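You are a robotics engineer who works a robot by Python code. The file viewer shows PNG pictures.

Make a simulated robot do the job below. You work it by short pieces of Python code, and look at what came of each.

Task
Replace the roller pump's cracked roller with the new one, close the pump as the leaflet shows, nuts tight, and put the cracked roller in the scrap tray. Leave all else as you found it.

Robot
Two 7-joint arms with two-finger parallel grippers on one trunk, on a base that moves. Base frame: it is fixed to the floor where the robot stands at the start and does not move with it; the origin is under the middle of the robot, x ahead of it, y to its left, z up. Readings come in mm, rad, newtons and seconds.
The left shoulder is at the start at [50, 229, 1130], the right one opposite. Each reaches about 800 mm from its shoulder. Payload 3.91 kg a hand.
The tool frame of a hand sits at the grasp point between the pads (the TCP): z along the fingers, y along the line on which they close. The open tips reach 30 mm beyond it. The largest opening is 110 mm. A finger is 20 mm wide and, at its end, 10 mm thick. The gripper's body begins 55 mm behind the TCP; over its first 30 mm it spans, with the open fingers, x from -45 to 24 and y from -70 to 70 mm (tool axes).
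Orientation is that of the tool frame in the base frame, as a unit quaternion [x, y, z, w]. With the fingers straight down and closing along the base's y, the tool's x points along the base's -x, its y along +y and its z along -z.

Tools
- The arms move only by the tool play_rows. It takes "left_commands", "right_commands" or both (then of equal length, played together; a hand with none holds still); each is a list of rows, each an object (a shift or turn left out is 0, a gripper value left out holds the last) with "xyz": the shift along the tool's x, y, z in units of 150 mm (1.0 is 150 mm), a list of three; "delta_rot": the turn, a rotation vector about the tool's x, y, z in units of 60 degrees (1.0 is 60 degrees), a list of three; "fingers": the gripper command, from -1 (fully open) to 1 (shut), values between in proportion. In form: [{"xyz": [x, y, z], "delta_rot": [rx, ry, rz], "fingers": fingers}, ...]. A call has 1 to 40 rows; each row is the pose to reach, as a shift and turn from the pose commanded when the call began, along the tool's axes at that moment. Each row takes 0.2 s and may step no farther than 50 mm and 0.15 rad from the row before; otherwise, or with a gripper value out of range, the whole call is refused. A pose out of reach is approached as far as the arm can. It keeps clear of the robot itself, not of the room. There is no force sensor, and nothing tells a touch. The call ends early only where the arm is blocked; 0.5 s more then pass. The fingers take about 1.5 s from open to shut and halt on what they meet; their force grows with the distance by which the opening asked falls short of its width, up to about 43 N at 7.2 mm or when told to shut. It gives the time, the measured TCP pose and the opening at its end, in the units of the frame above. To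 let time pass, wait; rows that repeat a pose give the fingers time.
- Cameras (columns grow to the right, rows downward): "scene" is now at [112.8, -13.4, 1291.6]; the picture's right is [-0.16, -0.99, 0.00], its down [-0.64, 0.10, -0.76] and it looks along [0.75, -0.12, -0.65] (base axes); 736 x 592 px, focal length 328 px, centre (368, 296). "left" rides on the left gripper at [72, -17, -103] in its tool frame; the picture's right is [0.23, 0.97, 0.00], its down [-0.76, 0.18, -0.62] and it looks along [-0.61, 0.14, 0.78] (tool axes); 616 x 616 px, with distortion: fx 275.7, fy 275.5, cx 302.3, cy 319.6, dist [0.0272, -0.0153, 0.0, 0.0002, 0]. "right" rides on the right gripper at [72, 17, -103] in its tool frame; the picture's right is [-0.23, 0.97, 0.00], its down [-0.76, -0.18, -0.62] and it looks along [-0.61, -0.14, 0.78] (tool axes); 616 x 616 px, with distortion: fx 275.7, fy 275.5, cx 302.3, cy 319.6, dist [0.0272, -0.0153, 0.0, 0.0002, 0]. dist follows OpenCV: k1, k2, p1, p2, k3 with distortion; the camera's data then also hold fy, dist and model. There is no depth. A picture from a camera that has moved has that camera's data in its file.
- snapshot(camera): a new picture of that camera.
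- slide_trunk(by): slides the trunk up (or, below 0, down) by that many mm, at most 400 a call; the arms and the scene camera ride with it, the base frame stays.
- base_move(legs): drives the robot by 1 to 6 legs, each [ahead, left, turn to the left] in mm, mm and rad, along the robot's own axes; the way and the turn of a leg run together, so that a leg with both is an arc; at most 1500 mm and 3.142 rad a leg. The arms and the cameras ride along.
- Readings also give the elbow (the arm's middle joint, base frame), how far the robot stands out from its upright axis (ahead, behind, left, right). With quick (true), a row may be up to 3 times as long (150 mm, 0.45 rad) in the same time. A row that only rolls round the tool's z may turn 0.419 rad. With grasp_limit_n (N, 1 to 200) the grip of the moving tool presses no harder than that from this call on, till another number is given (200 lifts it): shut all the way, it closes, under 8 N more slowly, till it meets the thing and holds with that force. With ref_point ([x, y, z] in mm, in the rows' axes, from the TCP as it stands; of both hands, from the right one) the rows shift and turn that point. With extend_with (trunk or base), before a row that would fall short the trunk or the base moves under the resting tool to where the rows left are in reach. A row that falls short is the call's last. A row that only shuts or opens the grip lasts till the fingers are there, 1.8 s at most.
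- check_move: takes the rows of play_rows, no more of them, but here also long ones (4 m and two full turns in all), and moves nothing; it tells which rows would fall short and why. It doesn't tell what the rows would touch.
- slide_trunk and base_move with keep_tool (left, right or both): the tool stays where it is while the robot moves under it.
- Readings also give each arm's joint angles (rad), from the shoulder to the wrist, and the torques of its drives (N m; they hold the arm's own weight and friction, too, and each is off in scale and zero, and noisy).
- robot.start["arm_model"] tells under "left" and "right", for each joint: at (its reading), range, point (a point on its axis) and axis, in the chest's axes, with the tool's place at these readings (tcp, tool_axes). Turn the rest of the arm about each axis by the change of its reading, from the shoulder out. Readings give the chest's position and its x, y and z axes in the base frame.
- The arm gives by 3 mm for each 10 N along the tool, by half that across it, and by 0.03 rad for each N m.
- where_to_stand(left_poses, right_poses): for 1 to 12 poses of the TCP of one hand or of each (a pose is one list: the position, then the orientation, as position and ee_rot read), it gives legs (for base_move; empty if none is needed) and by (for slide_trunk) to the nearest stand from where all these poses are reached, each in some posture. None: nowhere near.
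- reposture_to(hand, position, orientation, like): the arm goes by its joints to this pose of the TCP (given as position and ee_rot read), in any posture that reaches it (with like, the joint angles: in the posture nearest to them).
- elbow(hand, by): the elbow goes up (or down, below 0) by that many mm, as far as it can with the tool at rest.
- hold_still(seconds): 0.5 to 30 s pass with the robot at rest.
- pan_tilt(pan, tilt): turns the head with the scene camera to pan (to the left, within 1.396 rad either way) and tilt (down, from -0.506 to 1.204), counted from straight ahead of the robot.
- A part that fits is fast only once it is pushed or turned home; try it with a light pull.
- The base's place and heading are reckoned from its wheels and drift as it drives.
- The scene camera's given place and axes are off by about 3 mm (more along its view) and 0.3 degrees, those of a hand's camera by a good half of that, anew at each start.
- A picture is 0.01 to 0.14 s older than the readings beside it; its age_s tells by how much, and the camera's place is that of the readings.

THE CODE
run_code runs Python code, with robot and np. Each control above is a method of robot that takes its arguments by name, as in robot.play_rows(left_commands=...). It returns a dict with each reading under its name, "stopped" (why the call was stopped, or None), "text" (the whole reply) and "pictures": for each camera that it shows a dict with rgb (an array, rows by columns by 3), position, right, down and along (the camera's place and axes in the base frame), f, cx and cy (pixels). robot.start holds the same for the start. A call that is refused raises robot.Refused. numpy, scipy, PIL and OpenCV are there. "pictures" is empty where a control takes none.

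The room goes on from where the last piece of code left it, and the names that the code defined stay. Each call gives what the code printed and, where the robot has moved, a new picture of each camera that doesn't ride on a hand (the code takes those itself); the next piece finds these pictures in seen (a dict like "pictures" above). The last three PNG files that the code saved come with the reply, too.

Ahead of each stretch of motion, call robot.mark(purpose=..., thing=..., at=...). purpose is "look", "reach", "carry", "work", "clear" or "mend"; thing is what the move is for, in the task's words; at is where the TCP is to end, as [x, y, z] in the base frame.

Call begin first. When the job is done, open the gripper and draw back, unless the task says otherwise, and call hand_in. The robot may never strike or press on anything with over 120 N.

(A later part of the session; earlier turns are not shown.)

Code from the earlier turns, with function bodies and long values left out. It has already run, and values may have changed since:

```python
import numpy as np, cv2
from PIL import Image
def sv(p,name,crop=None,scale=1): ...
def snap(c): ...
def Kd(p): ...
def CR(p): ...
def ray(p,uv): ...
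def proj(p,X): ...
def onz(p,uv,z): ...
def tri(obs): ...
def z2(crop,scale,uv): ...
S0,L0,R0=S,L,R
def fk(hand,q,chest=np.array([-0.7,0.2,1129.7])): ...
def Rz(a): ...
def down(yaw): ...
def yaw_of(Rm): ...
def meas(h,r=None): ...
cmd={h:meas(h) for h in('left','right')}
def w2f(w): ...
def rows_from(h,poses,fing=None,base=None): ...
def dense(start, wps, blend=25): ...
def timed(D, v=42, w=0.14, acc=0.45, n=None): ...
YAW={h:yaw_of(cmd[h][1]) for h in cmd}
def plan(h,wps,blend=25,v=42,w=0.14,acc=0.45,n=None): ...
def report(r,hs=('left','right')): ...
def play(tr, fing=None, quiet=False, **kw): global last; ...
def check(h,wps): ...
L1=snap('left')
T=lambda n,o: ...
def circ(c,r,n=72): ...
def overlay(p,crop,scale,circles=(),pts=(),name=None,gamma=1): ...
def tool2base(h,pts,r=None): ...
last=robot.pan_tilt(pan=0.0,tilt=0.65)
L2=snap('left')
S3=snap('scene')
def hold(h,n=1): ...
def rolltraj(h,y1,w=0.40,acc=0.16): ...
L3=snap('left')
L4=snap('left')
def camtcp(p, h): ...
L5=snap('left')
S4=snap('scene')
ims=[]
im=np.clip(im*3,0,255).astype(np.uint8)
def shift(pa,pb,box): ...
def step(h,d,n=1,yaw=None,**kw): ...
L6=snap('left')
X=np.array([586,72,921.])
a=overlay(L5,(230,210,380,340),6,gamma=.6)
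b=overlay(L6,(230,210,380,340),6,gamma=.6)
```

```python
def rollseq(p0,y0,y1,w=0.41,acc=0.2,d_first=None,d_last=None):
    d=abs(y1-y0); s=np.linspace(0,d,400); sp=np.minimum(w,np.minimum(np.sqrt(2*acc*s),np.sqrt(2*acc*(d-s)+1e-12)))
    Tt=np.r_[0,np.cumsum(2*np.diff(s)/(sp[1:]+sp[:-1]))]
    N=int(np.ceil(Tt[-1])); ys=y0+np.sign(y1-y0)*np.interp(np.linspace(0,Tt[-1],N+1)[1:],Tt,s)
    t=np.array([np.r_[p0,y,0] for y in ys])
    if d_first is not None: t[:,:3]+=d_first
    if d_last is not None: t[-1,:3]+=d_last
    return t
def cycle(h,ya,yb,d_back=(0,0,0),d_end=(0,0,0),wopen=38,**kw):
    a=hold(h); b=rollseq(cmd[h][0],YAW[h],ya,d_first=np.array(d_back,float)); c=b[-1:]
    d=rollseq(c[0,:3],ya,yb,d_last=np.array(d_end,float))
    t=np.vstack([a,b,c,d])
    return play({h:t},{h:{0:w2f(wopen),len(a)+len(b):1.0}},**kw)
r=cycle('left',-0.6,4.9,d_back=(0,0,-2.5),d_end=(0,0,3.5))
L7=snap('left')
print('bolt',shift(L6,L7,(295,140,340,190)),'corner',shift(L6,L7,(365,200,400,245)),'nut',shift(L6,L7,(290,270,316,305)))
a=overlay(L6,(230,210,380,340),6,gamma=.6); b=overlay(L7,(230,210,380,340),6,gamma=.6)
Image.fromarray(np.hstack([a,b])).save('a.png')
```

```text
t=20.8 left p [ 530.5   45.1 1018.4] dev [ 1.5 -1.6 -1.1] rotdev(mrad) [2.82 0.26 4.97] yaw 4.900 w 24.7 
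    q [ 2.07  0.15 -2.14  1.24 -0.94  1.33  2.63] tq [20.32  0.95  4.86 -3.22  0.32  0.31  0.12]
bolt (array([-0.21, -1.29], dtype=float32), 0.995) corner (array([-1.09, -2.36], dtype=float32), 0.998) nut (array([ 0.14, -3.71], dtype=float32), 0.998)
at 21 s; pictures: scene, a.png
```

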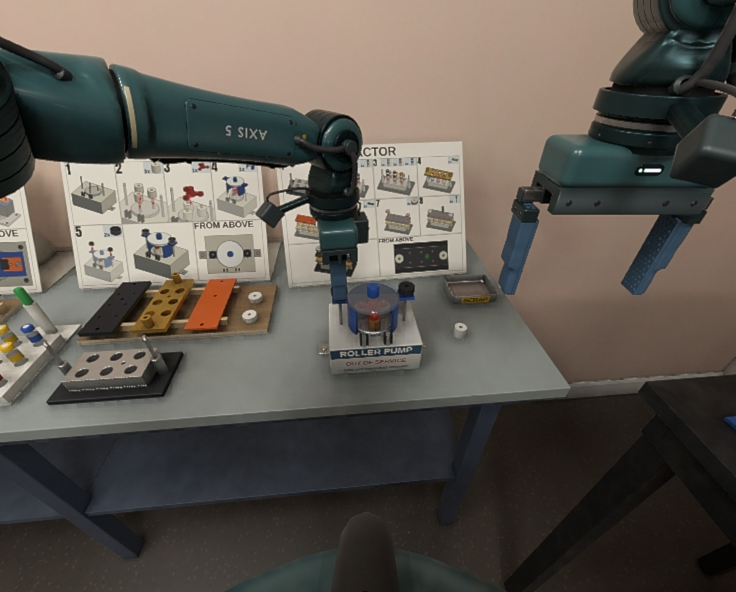

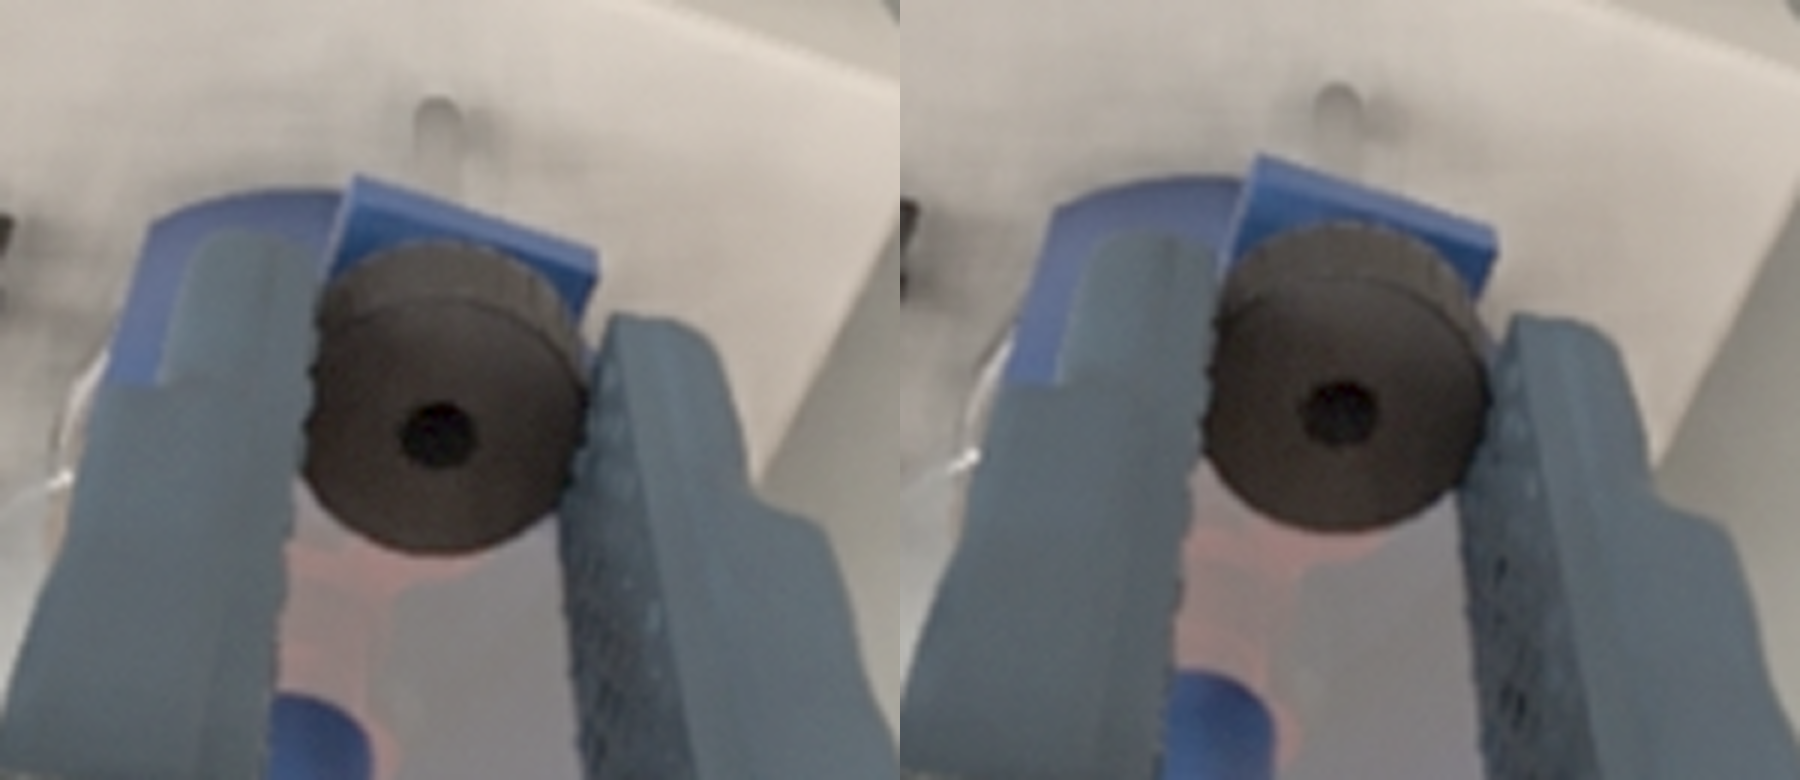

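```python
print('ear corner L',shift(L6,L7,(284,233,298,246)),'ear corner R',shift(L6,L7,(320,245,335,260)),'hole',shift(L6,L7,(292,272,315,293)),'knob',shift(L6,L7,(280,320,298,345)),'foot',shift(L6,L7,(293,218,313,236)))
for n,X in (('nut',onz(L6,(303,282),995)),('earL',onz(L6,(290,242),978)),('foot',onz(L6,(303,228),921))): print(n,X,proj(L6,X-[0,0,1])-proj(L6,X))
ims=[overlay(p,(272,232,336,308),9,gamma=.45) for p in (L3,L4,L5)]
ims2=[overlay(p,(272,232,336,308),9,gamma=.45) for p in (L2,L6,L7)]
Image.fromarray(np.vstack([np.hstack(ims),np.hstack(ims2)])).save('a.png')
print(r['text'])
```

```text
ear corner L (array([ 0.29, -2.97], dtype=float32), 0.987) ear corner R (array([-0.28, -3.66], dtype=float32), 0.998) hole (array([ 0.43, -3.68], dtype=float32), 0.985) knob (array([ 0.46, -3.94], dtype=float32), 0.999) foot (array([-0.13, -2.25], dtype=float32), 0.995)
nut [530.24  48.8  995.  ] [-0. -1.]
earL [518.25  58.94 978.  ] [ 0.07 -0.76]
foot [530.06  49.4  921.  ] [-0.   -0.51]
t: 20.8
left_position: [530.5, 45.1, 1018.4]
left_ee_rot: [0.636, 0.772, 0.001, -0.001]
left_width: 24.7
left_joint angles: [2.066, 0.152, -2.136, 1.239, -0.935, 1.335, 2.628]
left_joint torques: [20.32, 0.95, 4.86, -3.22, 0.32, 0.31, 0.12]
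left_elbow: [326.0, 258.7, 1267.3]
right_position: [369.4, -194.8, 1140.7]
right_ee_rot: [0.0, 1.0, 0.0, 0.001]
right_width: 110.1
right_joint angles: [1.838, 0.817, -1.203, 1.937, -1.166, 2.011, -1.895]
right_joint torques: [8.39, -1.0, 4.16, -1.78, -0.07, 0.01, -0.03]
right_elbow: [267.3, -443.2, 1194.5]
left joints allow a turn about the tool's z of: [5.76, -0.524]
trunk travel left (down, up): [-350.0, 153.0]
robot x, y, heading: [-2.3, -2.0, -0.001]
stands out: [590.0, 295.0, 332.0, 510.0]
chest position: [-0.0, 0.7, 1129.8]
chest axes: [[1.0, 0.0, -0.0007], [0.0, 1.0, 0.0], [0.0007, 0.0, 1.0]]
head pan, tilt: [0.0, 0.651]
at 21 s; pictures: a.png
```

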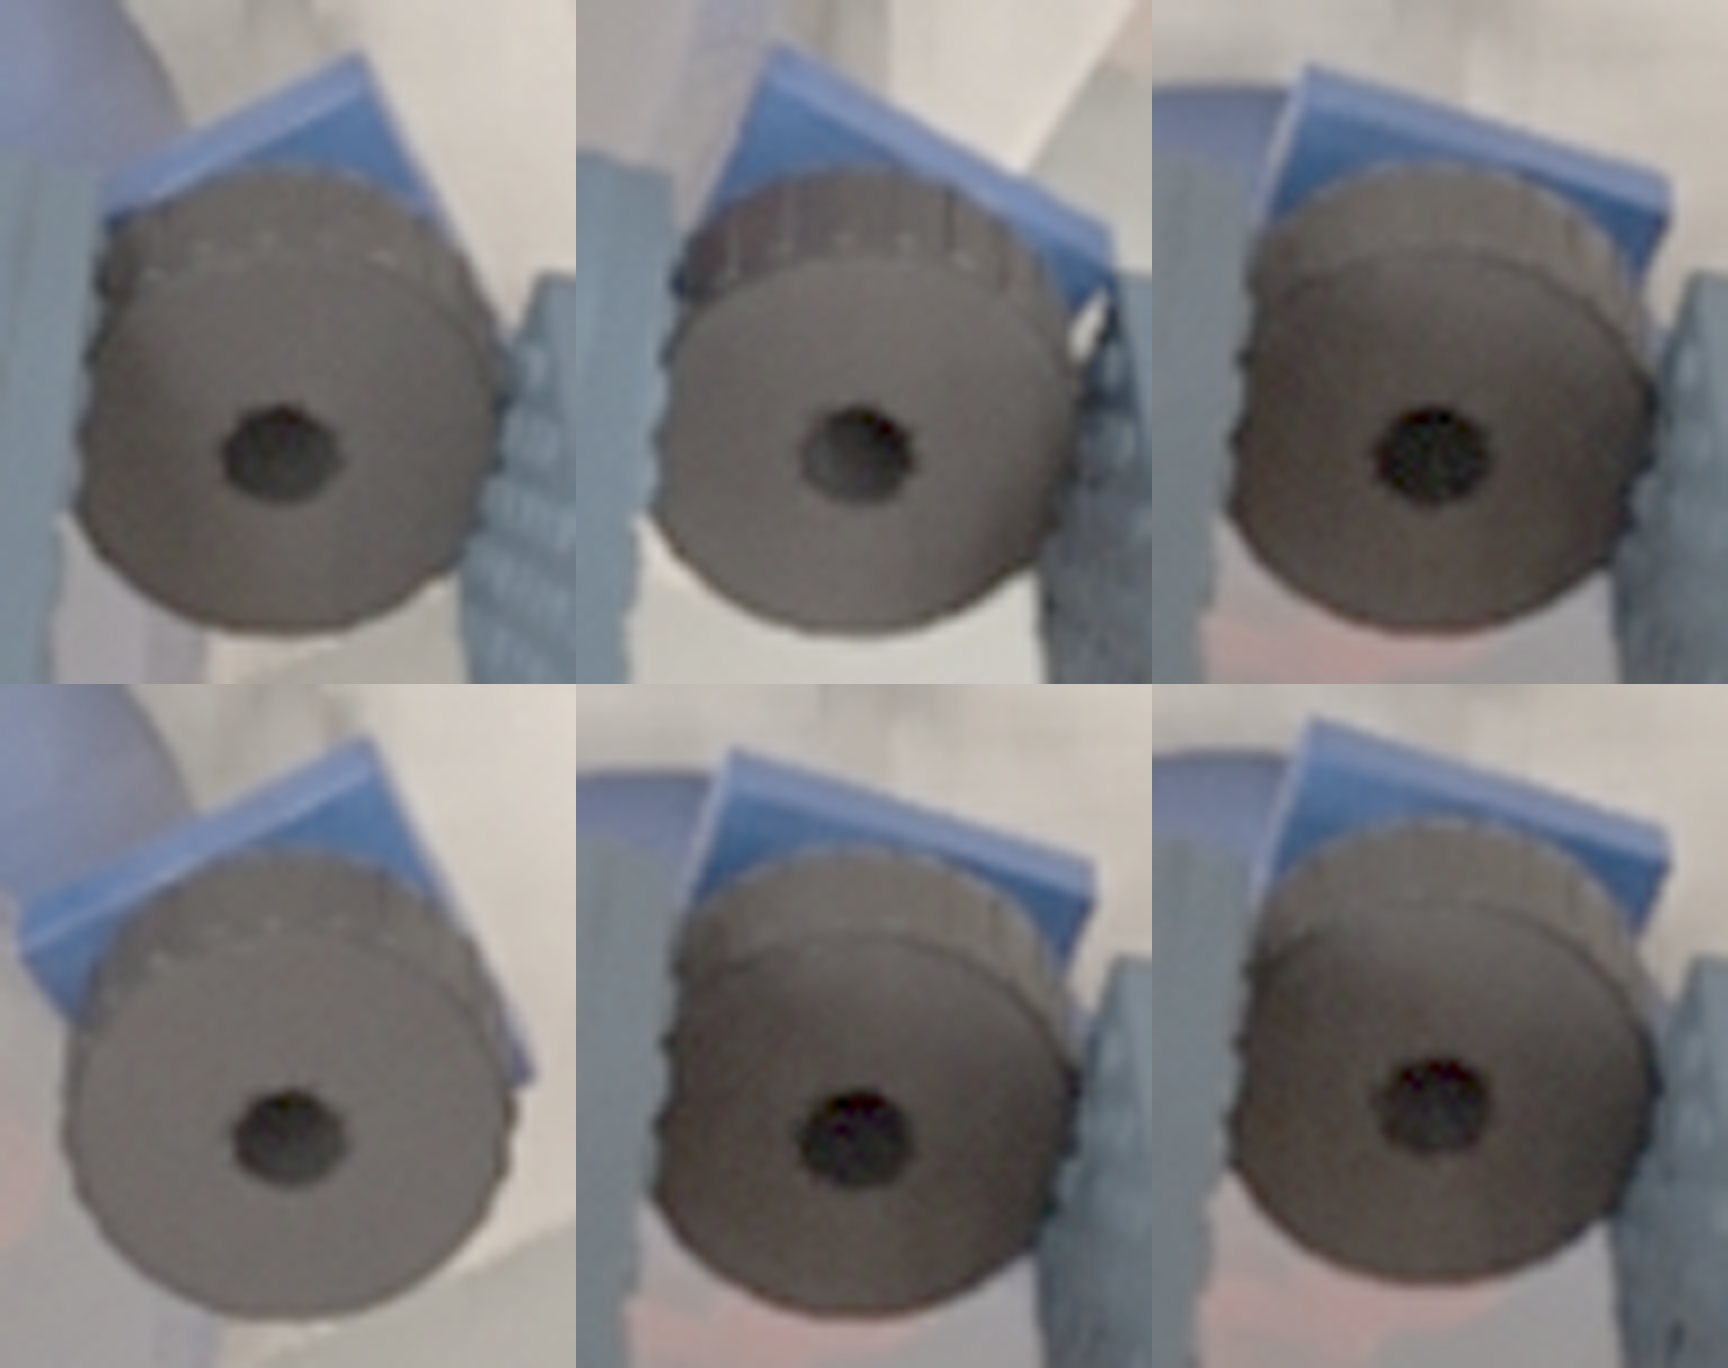

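```python
r=step('left',(0,0,3),n=1)
L8=snap('left')
print('foot',shift(L7,L8,(293,216,313,233)),'hole',shift(L7,L8,(292,268,315,290)),'ear',shift(L7,L8,(320,242,335,257)))
```

```text
t=21.1 left p [ 530.5   45.1 1018.4] dev [ 1.5 -1.6 -4.1] rotdev(mrad) [2.82 0.26 4.97] yaw 4.900 w 24.7 
    q [ 2.07  0.15 -2.14  1.24 -0.94  1.33  2.63] tq [23.67  1.84  6.2  -4.01  0.21  0.51  0.11]
foot (array([-0.07, -0.01], dtype=float32), 0.999) hole (array([-0.01,  0.04], dtype=float32), 0.995) ear (array([0.02, 0.05], dtype=float32), 1.0)
at 21 s; pictures: scene
```

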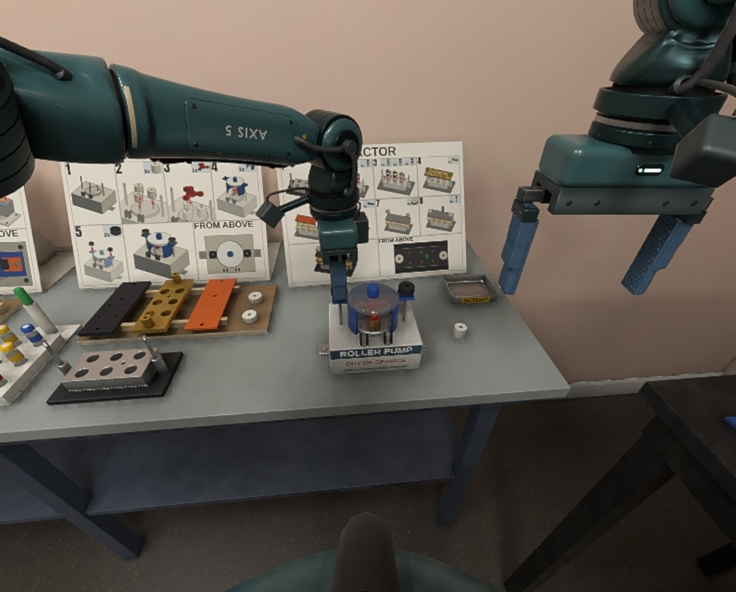

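```python
def backroll(h,ya,d=(0,0,0),wopen=38,**kw):
    a=hold(h); b=rollseq(cmd[h][0],YAW[h],ya,d_first=np.array(d,float))
    return play({h:np.vstack([a,b])},{h:{0:w2f(wopen)}},**kw)
def stroke(h,yb,d_end=(0,0,0),w=0.41,**kw):
    a=hold(h); b=rollseq(cmd[h][0],YAW[h],yb,w=w,d_last=np.array(d_end,float))
    return play({h:np.vstack([a,b])},{h:{0:1.0}},**kw)
r=backroll('left',-0.62,(0,0,-7))
L9=snap('left'); zg=r['left_position'][2]
print('hole',shift(L2,L9,(292,272,315,293)),'foot',shift(L2,L9,(293,218,313,236)))
r=stroke('left',5.15,(0,0,zg+1-1.2+4.2-cmd['left'][0][2]+1.2))
L10=snap('left')
a=overlay(L9,(230,210,380,340),6,gamma=.6); b=overlay(L10,(230,210,380,340),6,gamma=.6)
Image.fromarray(np.hstack([a,b])).save('a.png')
```

```text
t=25.2 left p [ 530.    46.  1016.7] dev [ 1.  -0.7  1.2] rotdev(mrad) [ 1.91 -0.61 -0.09] yaw -0.620 w 37.6 
    q [ 1.78  0.25 -1.65  1.24 -1.37  1.61 -2.77] tq [18.35  0.66  5.74 -1.43 -0.01 -0.06  0.05]
hole (array([-0.38, -0.28], dtype=float32), 0.996) foot (array([-0.64, -0.27], dtype=float32), 0.993)
t=29.7 left p [ 528.7   47.2 1017.9] dev [-0.3  0.5 -4. ] rotdev(mrad) [0.   0.   1.57] yaw 5.150 w 24.5 
    q [ 2.09  0.14 -2.18  1.25 -0.89  1.31  2.86] tq [24.19  1.81  6.5  -5.48  0.31  0.51  0.13]
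at 30 s; pictures: scene, a.png
```

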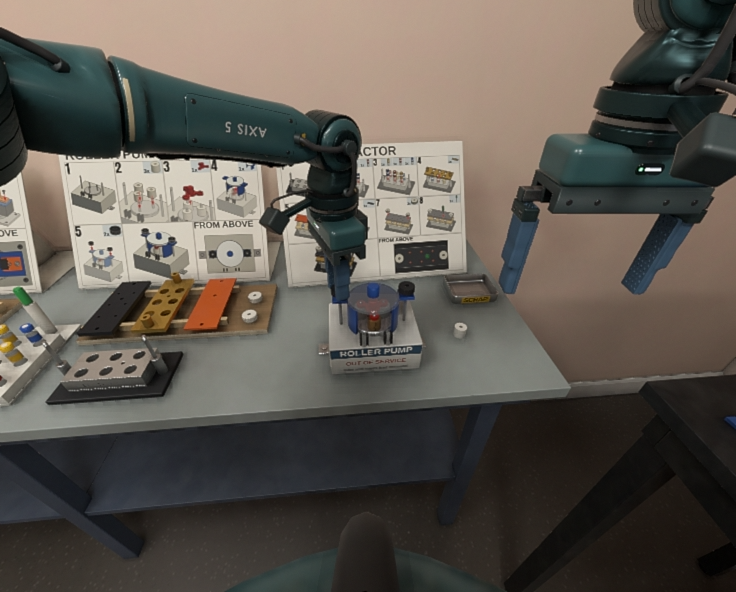

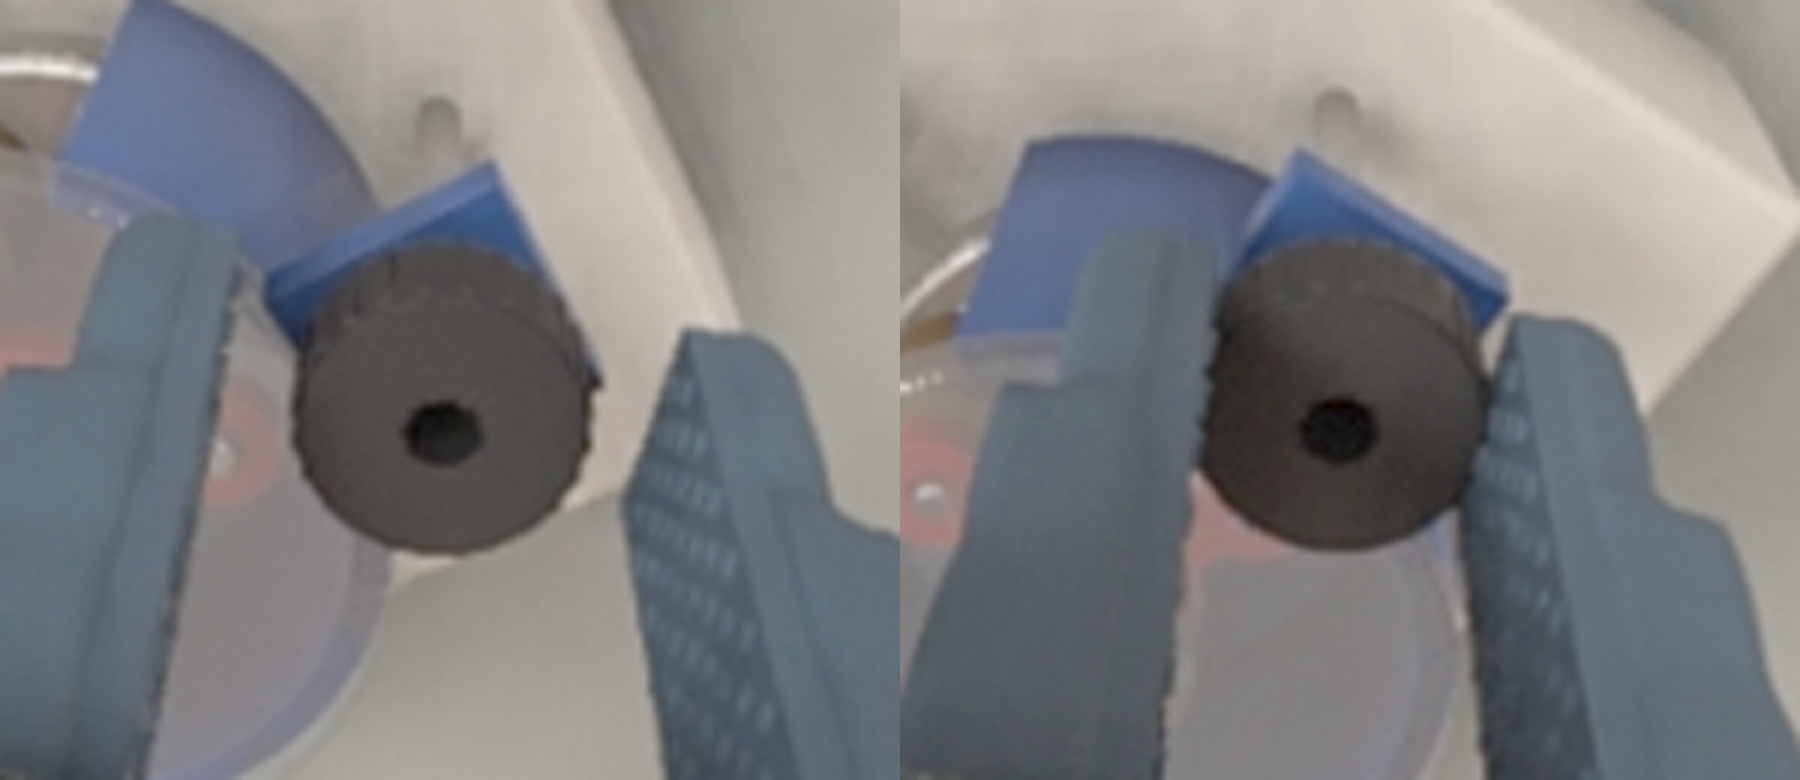

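```python
def shift_g(pa,pb,box,search=8):
    x0,y0,x1,y1=box
    a=cv2.cvtColor(pa['rgb'],cv2.COLOR_RGB2GRAY).astype(np.float32); b=cv2.cvtColor(pb['rgb'],cv2.COLOR_RGB2GRAY).astype(np.float32)
    m=cv2.matchTemplate(b[y0-search:y1+search,x0-search:x1+search],a[y0:y1,x0:x1],cv2.TM_CCOEFF_NORMED)
    j,i=np.unravel_index(m.argmax(),m.shape)
    W=np.array([[1,0,x0+i-search],[0,1,y0+j-search]],np.float32)
    try: cc,W=cv2.findTransformECC(a[y0:y1,x0:x1],b,W,cv2.MOTION_TRANSLATION,(3,100,1e-5),None,3)
    except Exception as e: cc=0
    return np.array([W[0,2]-x0,W[1,2]-y0]),round(cc,3)
prevL=L10; nstroke=3; zprev=1017.9
for k in range(2):
    r=backroll('left',-0.62,(0,0,zprev-2.2-cmd['left'][0][2]))
    zg=r['left_position'][2]
    r=stroke('left',5.15,(0,0,zg+5.4-cmd['left'][0][2])); nstroke+=1
    Ln=snap('left')
    e=shift_g(prevL,Ln,(286,229,308,243))[0]; hh=shift_g(prevL,Ln,(292,271,315,292))[0]
    rise=-e[1]/0.76+hh[1]/1.0
    print('stroke',nstroke,'ear',e,'hole',hh,'nut rise',rise)
    a=overlay(prevL,(230,210,380,340),6,gamma=.6); b=overlay(Ln,(230,210,380,340),6,gamma=.6)
    Image.fromarray(np.hstack([a,b])).save('a.png')
    prevL=Ln; zprev=r['left_position'][2]
    if rise>1.6 or rise<0.3 or zprev-cmd['left'][0][2]>-3: break
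```

```text
t=34.7 left p [ 529.8   46.4 1016.6] dev [ 0.8 -0.3  0.9] rotdev(mrad) [-5.71  1.83  2.42] yaw -0.620 w 38.8 
    q [ 1.77  0.25 -1.65  1.24 -1.37  1.61 -2.77] tq [18.78  0.97  5.48 -0.85 -0.1  -0.08  0.11]
t=39.1 left p [ 530.3   45.8 1017.1] dev [ 1.3 -0.9 -4.9] rotdev(mrad) [ 1.69 -1.07 -1.19] yaw 5.150 w 24.8 
    q [ 2.08  0.14 -2.16  1.24 -0.91  1.32  2.86] tq [23.54  1.58  5.76 -5.51 -0.03  0.12  0.07]
stroke 4 ear [-0.62 -0.16] hole [0.05 0.57] nut rise 0.7838151
t=43.4 left p [ 528.9   46.2 1015.5] dev [-0.1 -0.5  0.6] rotdev(mrad) [ 3.81 -1.22 -2.  ] yaw -0.620 w 37.7 
    q [ 1.77  0.25 -1.64  1.24 -1.38  1.62 -2.77] tq [19.41  1.28  5.7  -0.75 -0.01 -0.1   0.1 ]
t=47.6 left p [ 530.    48.1 1021.7] dev [1.  1.4 0.8] rotdev(mrad) [0.   0.   4.33] yaw 5.150 w 24.4 
    q [ 2.08  0.15 -2.15  1.23 -0.91  1.33  2.87] tq [17.85  0.95  4.38 -3.73 -0.01  0.04  0.08]
stroke 5 ear [ 0.98 -1.3 ] hole [-0.15  2.77] nut rise 4.489747
at 48 s; pictures: scene, a.png
```

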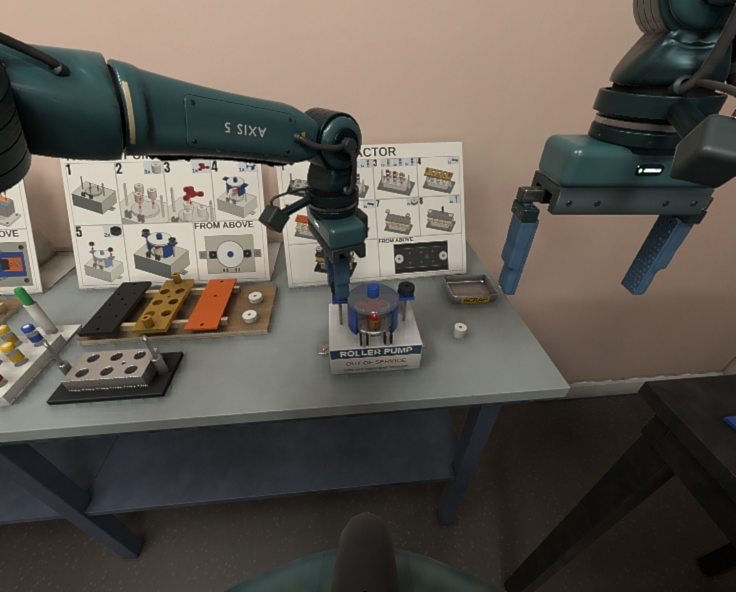

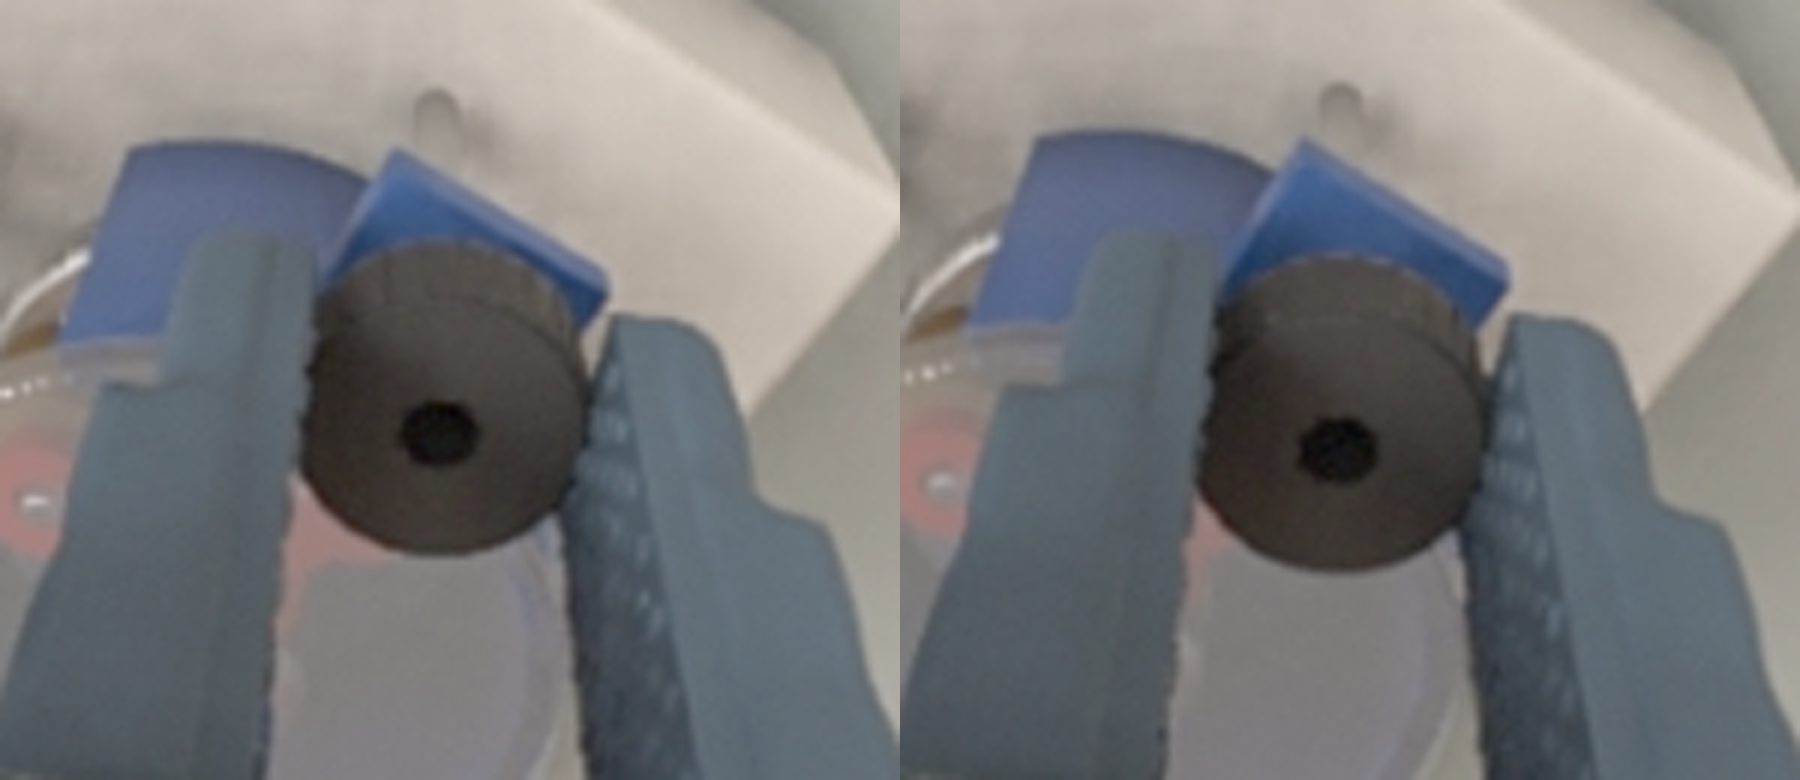

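```python
L11=prevL
ims=[overlay(L0,(140,115,190,165),12,gamma=.8),overlay(L1,(305,145,355,195),12,gamma=.8),overlay(L5,(290,140,340,190),12,gamma=.8)]
Image.fromarray(np.hstack(ims)).save('a.png')
sv(L11,'b.png',scale=1.6)
```

```text
at 48 s; pictures: a.png, b.png
```

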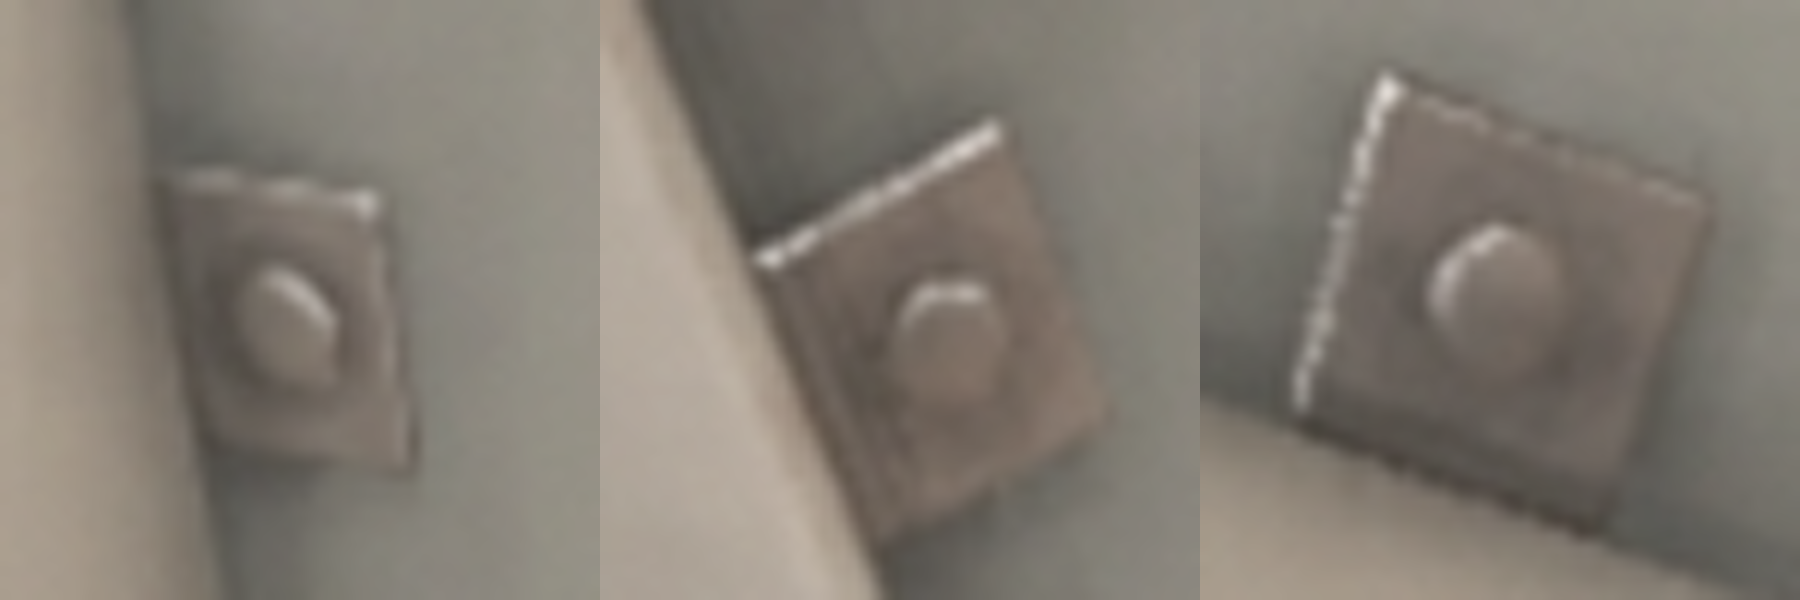

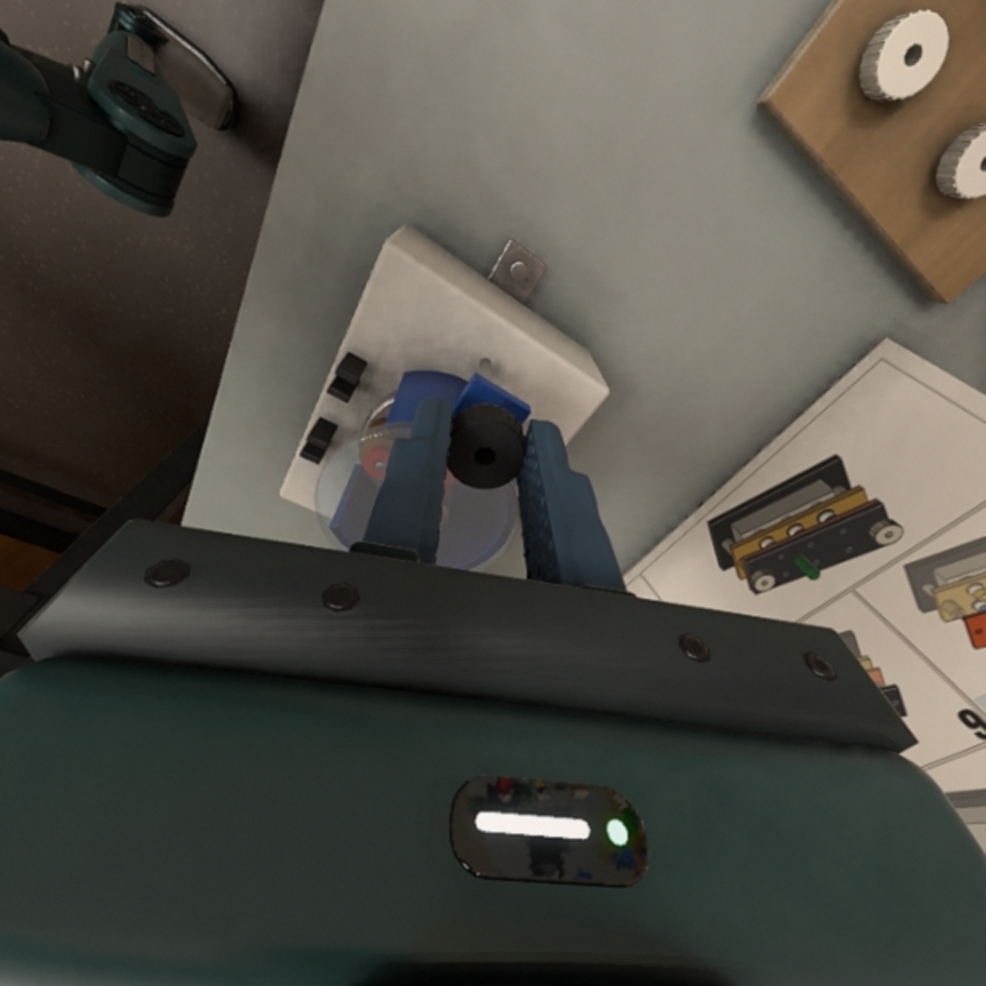

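```python
T('bracket front outer',[(L0,z2((140,115),12,(372,200))),(L1,z2((305,145),12,(400,127))),(L5,z2((290,140),12,(188,85)))])
T('bracket back outer',[(L0,z2((140,115),12,(410,465))),(L1,z2((305,145),12,(510,412))),(L5,z2((290,140),12,(508,207)))])
T('bolt',[(L0,z2((140,115),12,(288,328))),(L1,z2((305,145),12,(352,348))),(L5,z2((290,140),12,(298,302)))])
T('board corner',[(L0,z2((0,0),1.5,(380,298))),(L1,z2((0,0),1.6,(738,270))),(L11,z2((0,0),1.6,(760,102)))])
print(check('left',[((529,46.7,1050),5.15),((525,150,1040),4.9),((525,155,895),4.8)]))
```

```text
bracket front outer [514.37  87.4  865.8 ] [array([0.6, 0.4]), array([0.5, 1.2]), array([-2. ,  0.3])]
bracket back outer [536.25  90.02 866.91] [array([0.5, 0.2]), array([0.5, 1.3]), array([-1.8,  0.1])]
bolt [526.4   79.7  869.02] [array([0.5, 0.1]), array([0.5, 0.7]), array([-1.2,  0.6])]
board corner [563.3  190.47 871.44] [array([ 0.3, -0.8]), array([ 1.7, -0.6]), array([-1.3,  3.6])]
8 rows; yaws [5.15 5.14 5.03 4.9  4.85 4.82 4.81 4.8 ]
every row is in reach
None
at 48 s; pictures: scene
```

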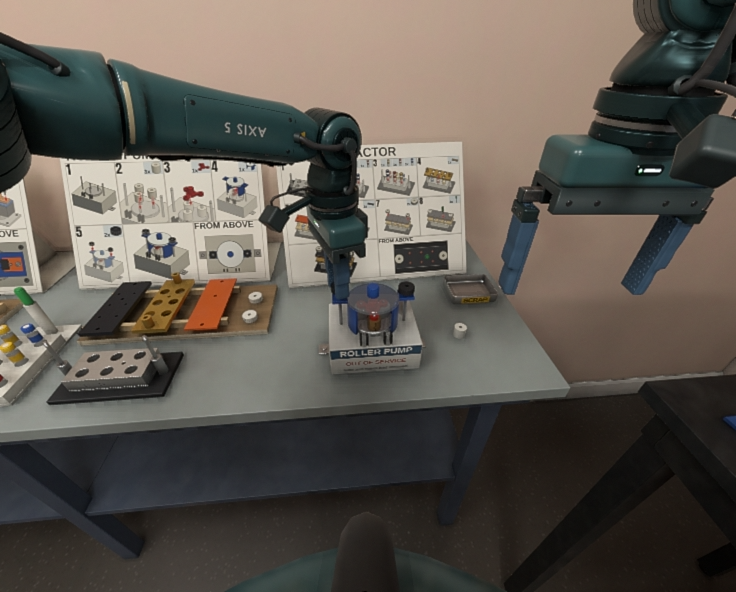

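```python
nutL_cmd=cmd['left'][0].copy()
robot.mark(purpose='carry',thing='left nut',at=[525,150,896])
t=plan('left',[((529,46.7,1050),5.15),((525,150,1035),4.9),((525,150,930),4.8),((525,150,901),4.8)],blend=[14,45,5],v=[20,42,42,18])
r=play({'left':t})
L12=snap('left'); S5=snap('scene')
sv(L12,'a.png',scale=1.6); overlay(S5,(230,260,430,380),7,name='b.png',gamma=.8)
```

```text
t=49.9 left p [527.  150.5 900.9] dev [ 2.   0.5 -0.1] rotdev(mrad) [1.23 4.3  4.33] yaw 4.800 w 24.4 
    q [ 1.91  0.41 -2.24  1.44 -1.16  1.13  2.49] tq [18.37 -0.12  4.89 -2.62 -0.12 -0.07  0.05]
at 50 s; pictures: scene, a.png, b.png
```

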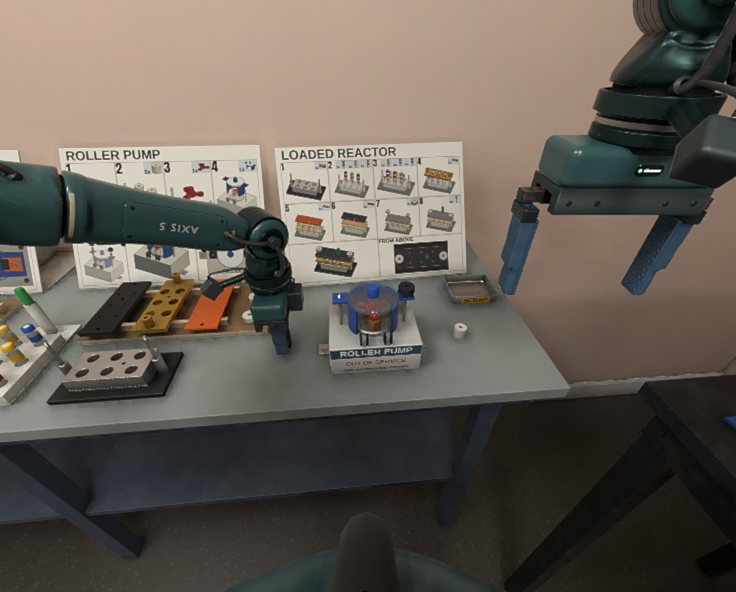

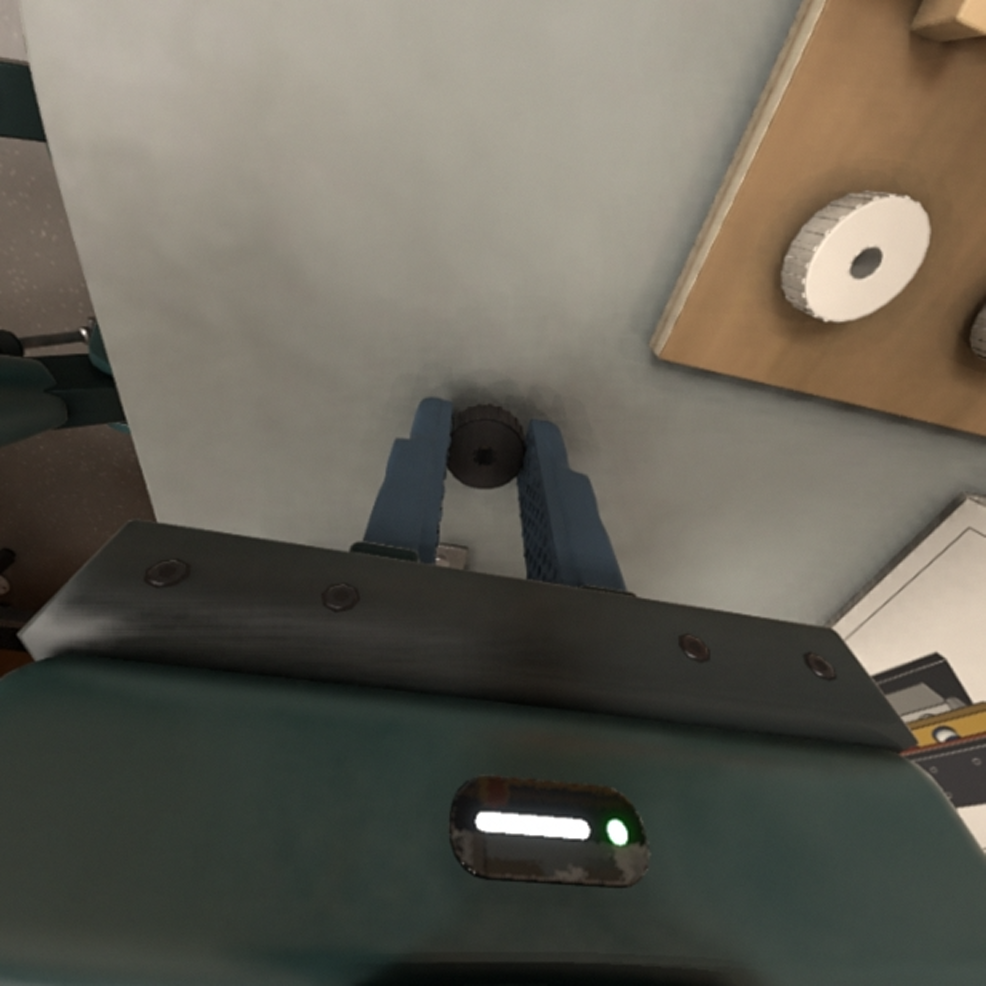

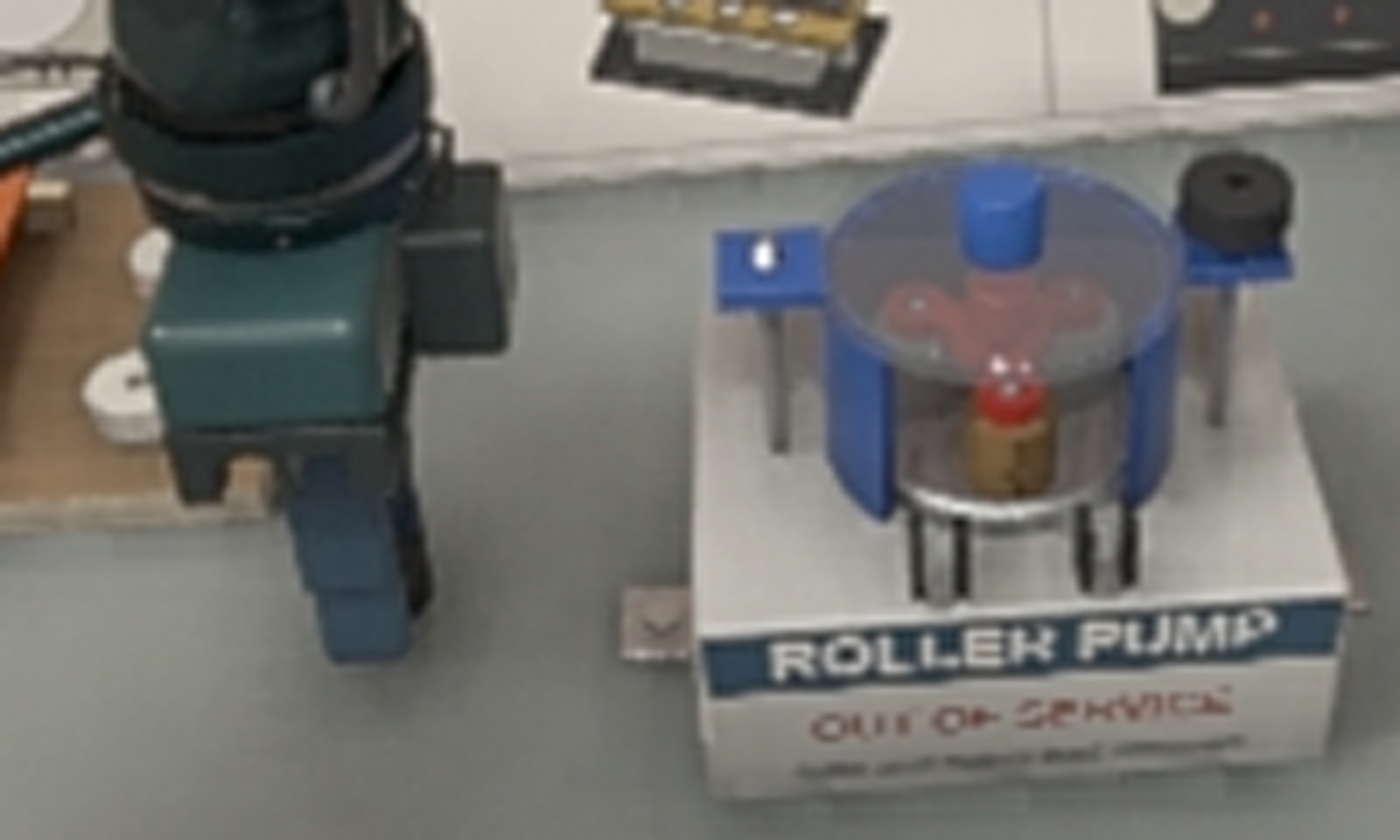

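```python
X,res=tri([(L1,z2((0,0),1.6,(738,270))),(L12,z2((0,0),1.6,(660,358)))]); print(X,res)
for z in (858,860,862,864): print(z,proj(L12,[X[0],X[1],z])*1.6)
r=step('left',(0,0,-7),n=3)
L13=snap('left')
print(shift_g(L12,L13,(398,205,425,232)),proj(L12,X+[0,0,1])-proj(L12,X))
```

```text
[568.08 191.97 867.1 ] [array([1.4, 3.2]), array([-6.7, -1.5])]
858 [640.92 345.66]
860 [642.63 347.71]
862 [644.37 349.8 ]
864 [646.15 351.93]
t=50.7 left p [525.1 150.7 893.3] dev [ 0.1  0.7 -0.7] rotdev(mrad) [2.7  2.95 4.33] yaw 4.800 w 24.4 
    q [ 1.9   0.41 -2.24  1.44 -1.16  1.11  2.49] tq [18.32  0.29  5.02 -2.44 -0.12 -0.06  0.07]
(array([6.46, 6.71], dtype=float32), 0.987) [0.59 0.7 ]
at 51 s; pictures: scene
```

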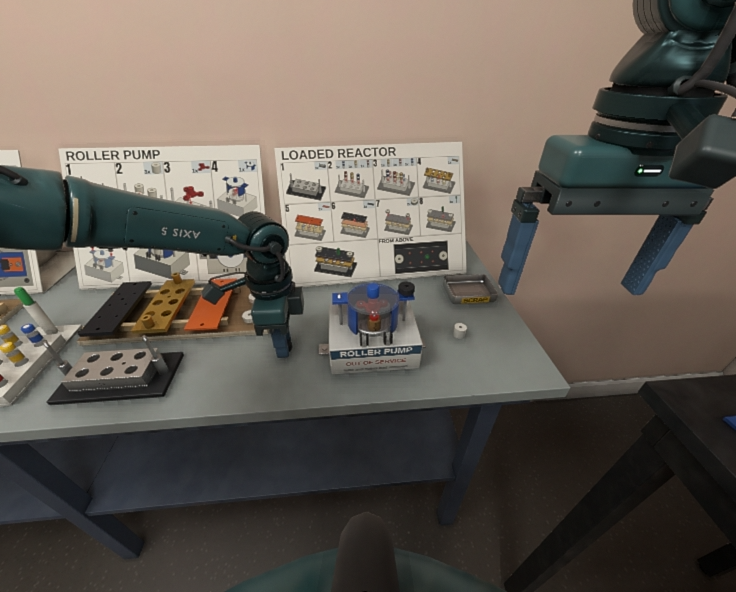

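```python
r=step('left',(0,0,-3),n=2)
L14=snap('left')
print(shift_g(L13,L14,(404,211,431,238)))
a=overlay(L13,(250,200,450,330),4,gamma=.6); b=overlay(L14,(250,200,450,330),4,gamma=.6)
Image.fromarray(np.hstack([a,b])).save('a.png')
```

```text
t=51.3 left p [525.1 150.6 892.9] dev [0.1 0.6 1.9] rotdev(mrad) [1.35 1.47 4.33] yaw 4.800 w 24.4 
    q [ 1.89  0.41 -2.24  1.44 -1.16  1.11  2.49] tq [14.82 -0.62  3.79 -2.12 -0.2  -0.29  0.1 ]
(array([0.61, 0.54], dtype=float32), 0.995)
at 51 s; pictures: scene, a.png
```

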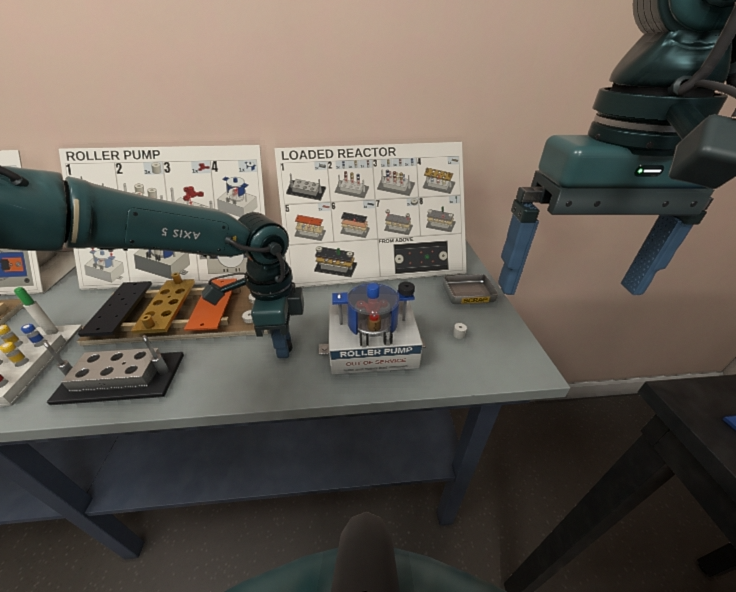

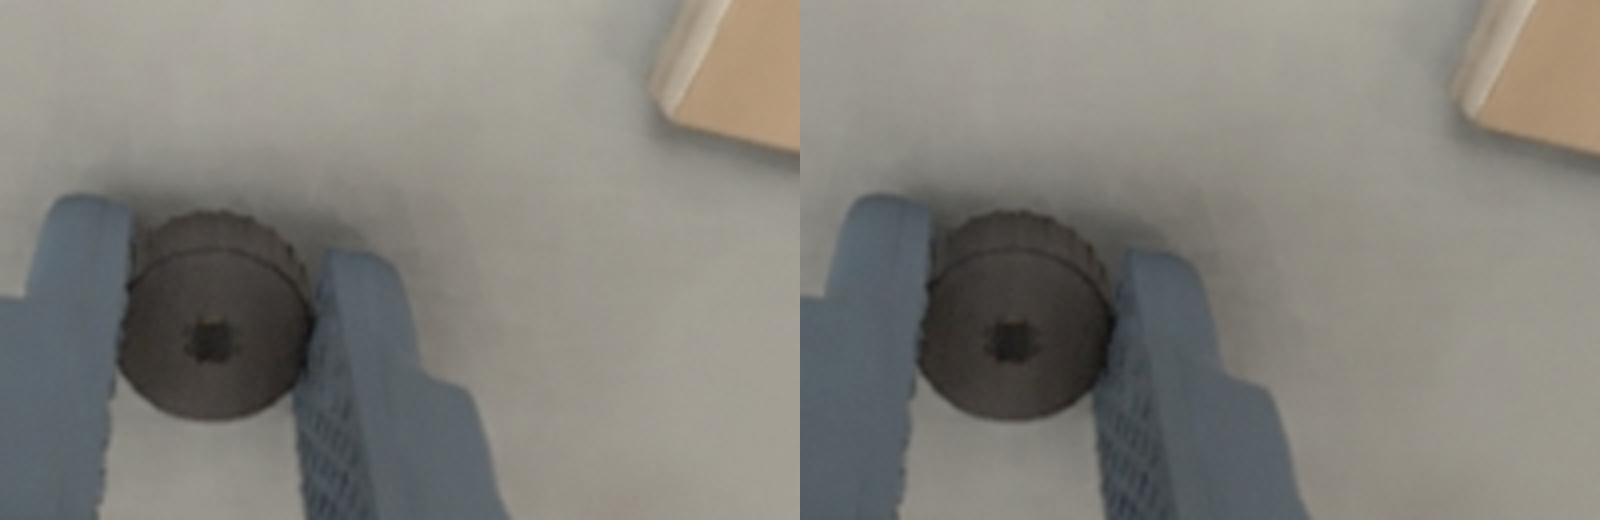

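```python
nutL_table=dict(cmd=cmd['left'][0].copy(),meas=np.array(r['left_position']),yaw=YAW['left'],pic=L14)
robot.mark(purpose='clear',thing='left nut',at=[525,165,1060])
r=step('left',(0,0,1.2),n=1,fing={'left':{0:w2f(44)}},quiet=True)
L15=snap('left')
robot.mark(purpose='reach',thing='right nut',at=[540.5,-61,1055])
tl=plan('left',[((525,150,940),4.8),((525,165,1060),4.8)],blend=20,v=[25,40])
tr=plan('right',[((500,-95,1105),-3.0),((540.5,-61,1055),-4.7)],blend=60,w=0.36,acc=0.3)
print(len(tl),len(tr))
tl=np.vstack([hold('left',1),tl])
c=robot.check_move(right_commands=rows_from('right',[(x[:3],down(x[3])) for x in tr])); print(c['text'])
if 'every row is in reach' in c['text']:
    r=play({'left':tl,'right':tr},{'right':{0:w2f(50)}},quick=True)
    R1=snap('right'); sv(R1,'a.png',scale=1.6); sv(L15,'b.png',(230,210,380,340),5)
```

```text
7 17
every row is in reach
t=56.0 left p [ 523.7  165.7 1059.3] dev [-1.3  0.7 -0.7] rotdev(mrad) [-1.47  1.35 -4.15] yaw 4.800 w 44.4 
    q [ 2.17  0.46 -2.14  1.4  -1.    1.43  2.39] tq [17.09 -0.08  4.96 -3.06 -0.09 -0.04  0.07]
t=56.0 right p [ 540.9  -59.9 1055.1] dev [0.4 1.1 0.1] rotdev(mrad) [-2.83 -0.02 -1.07] yaw -4.700 w 49.6 
    q [ 2.12  0.15 -2.16  1.16 -0.87  1.4   2.34] tq [11.31  2.36  4.23 -4.13 -0.09  0.13 -0.11]
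at 56 s; pictures: scene, a.png, b.png
```

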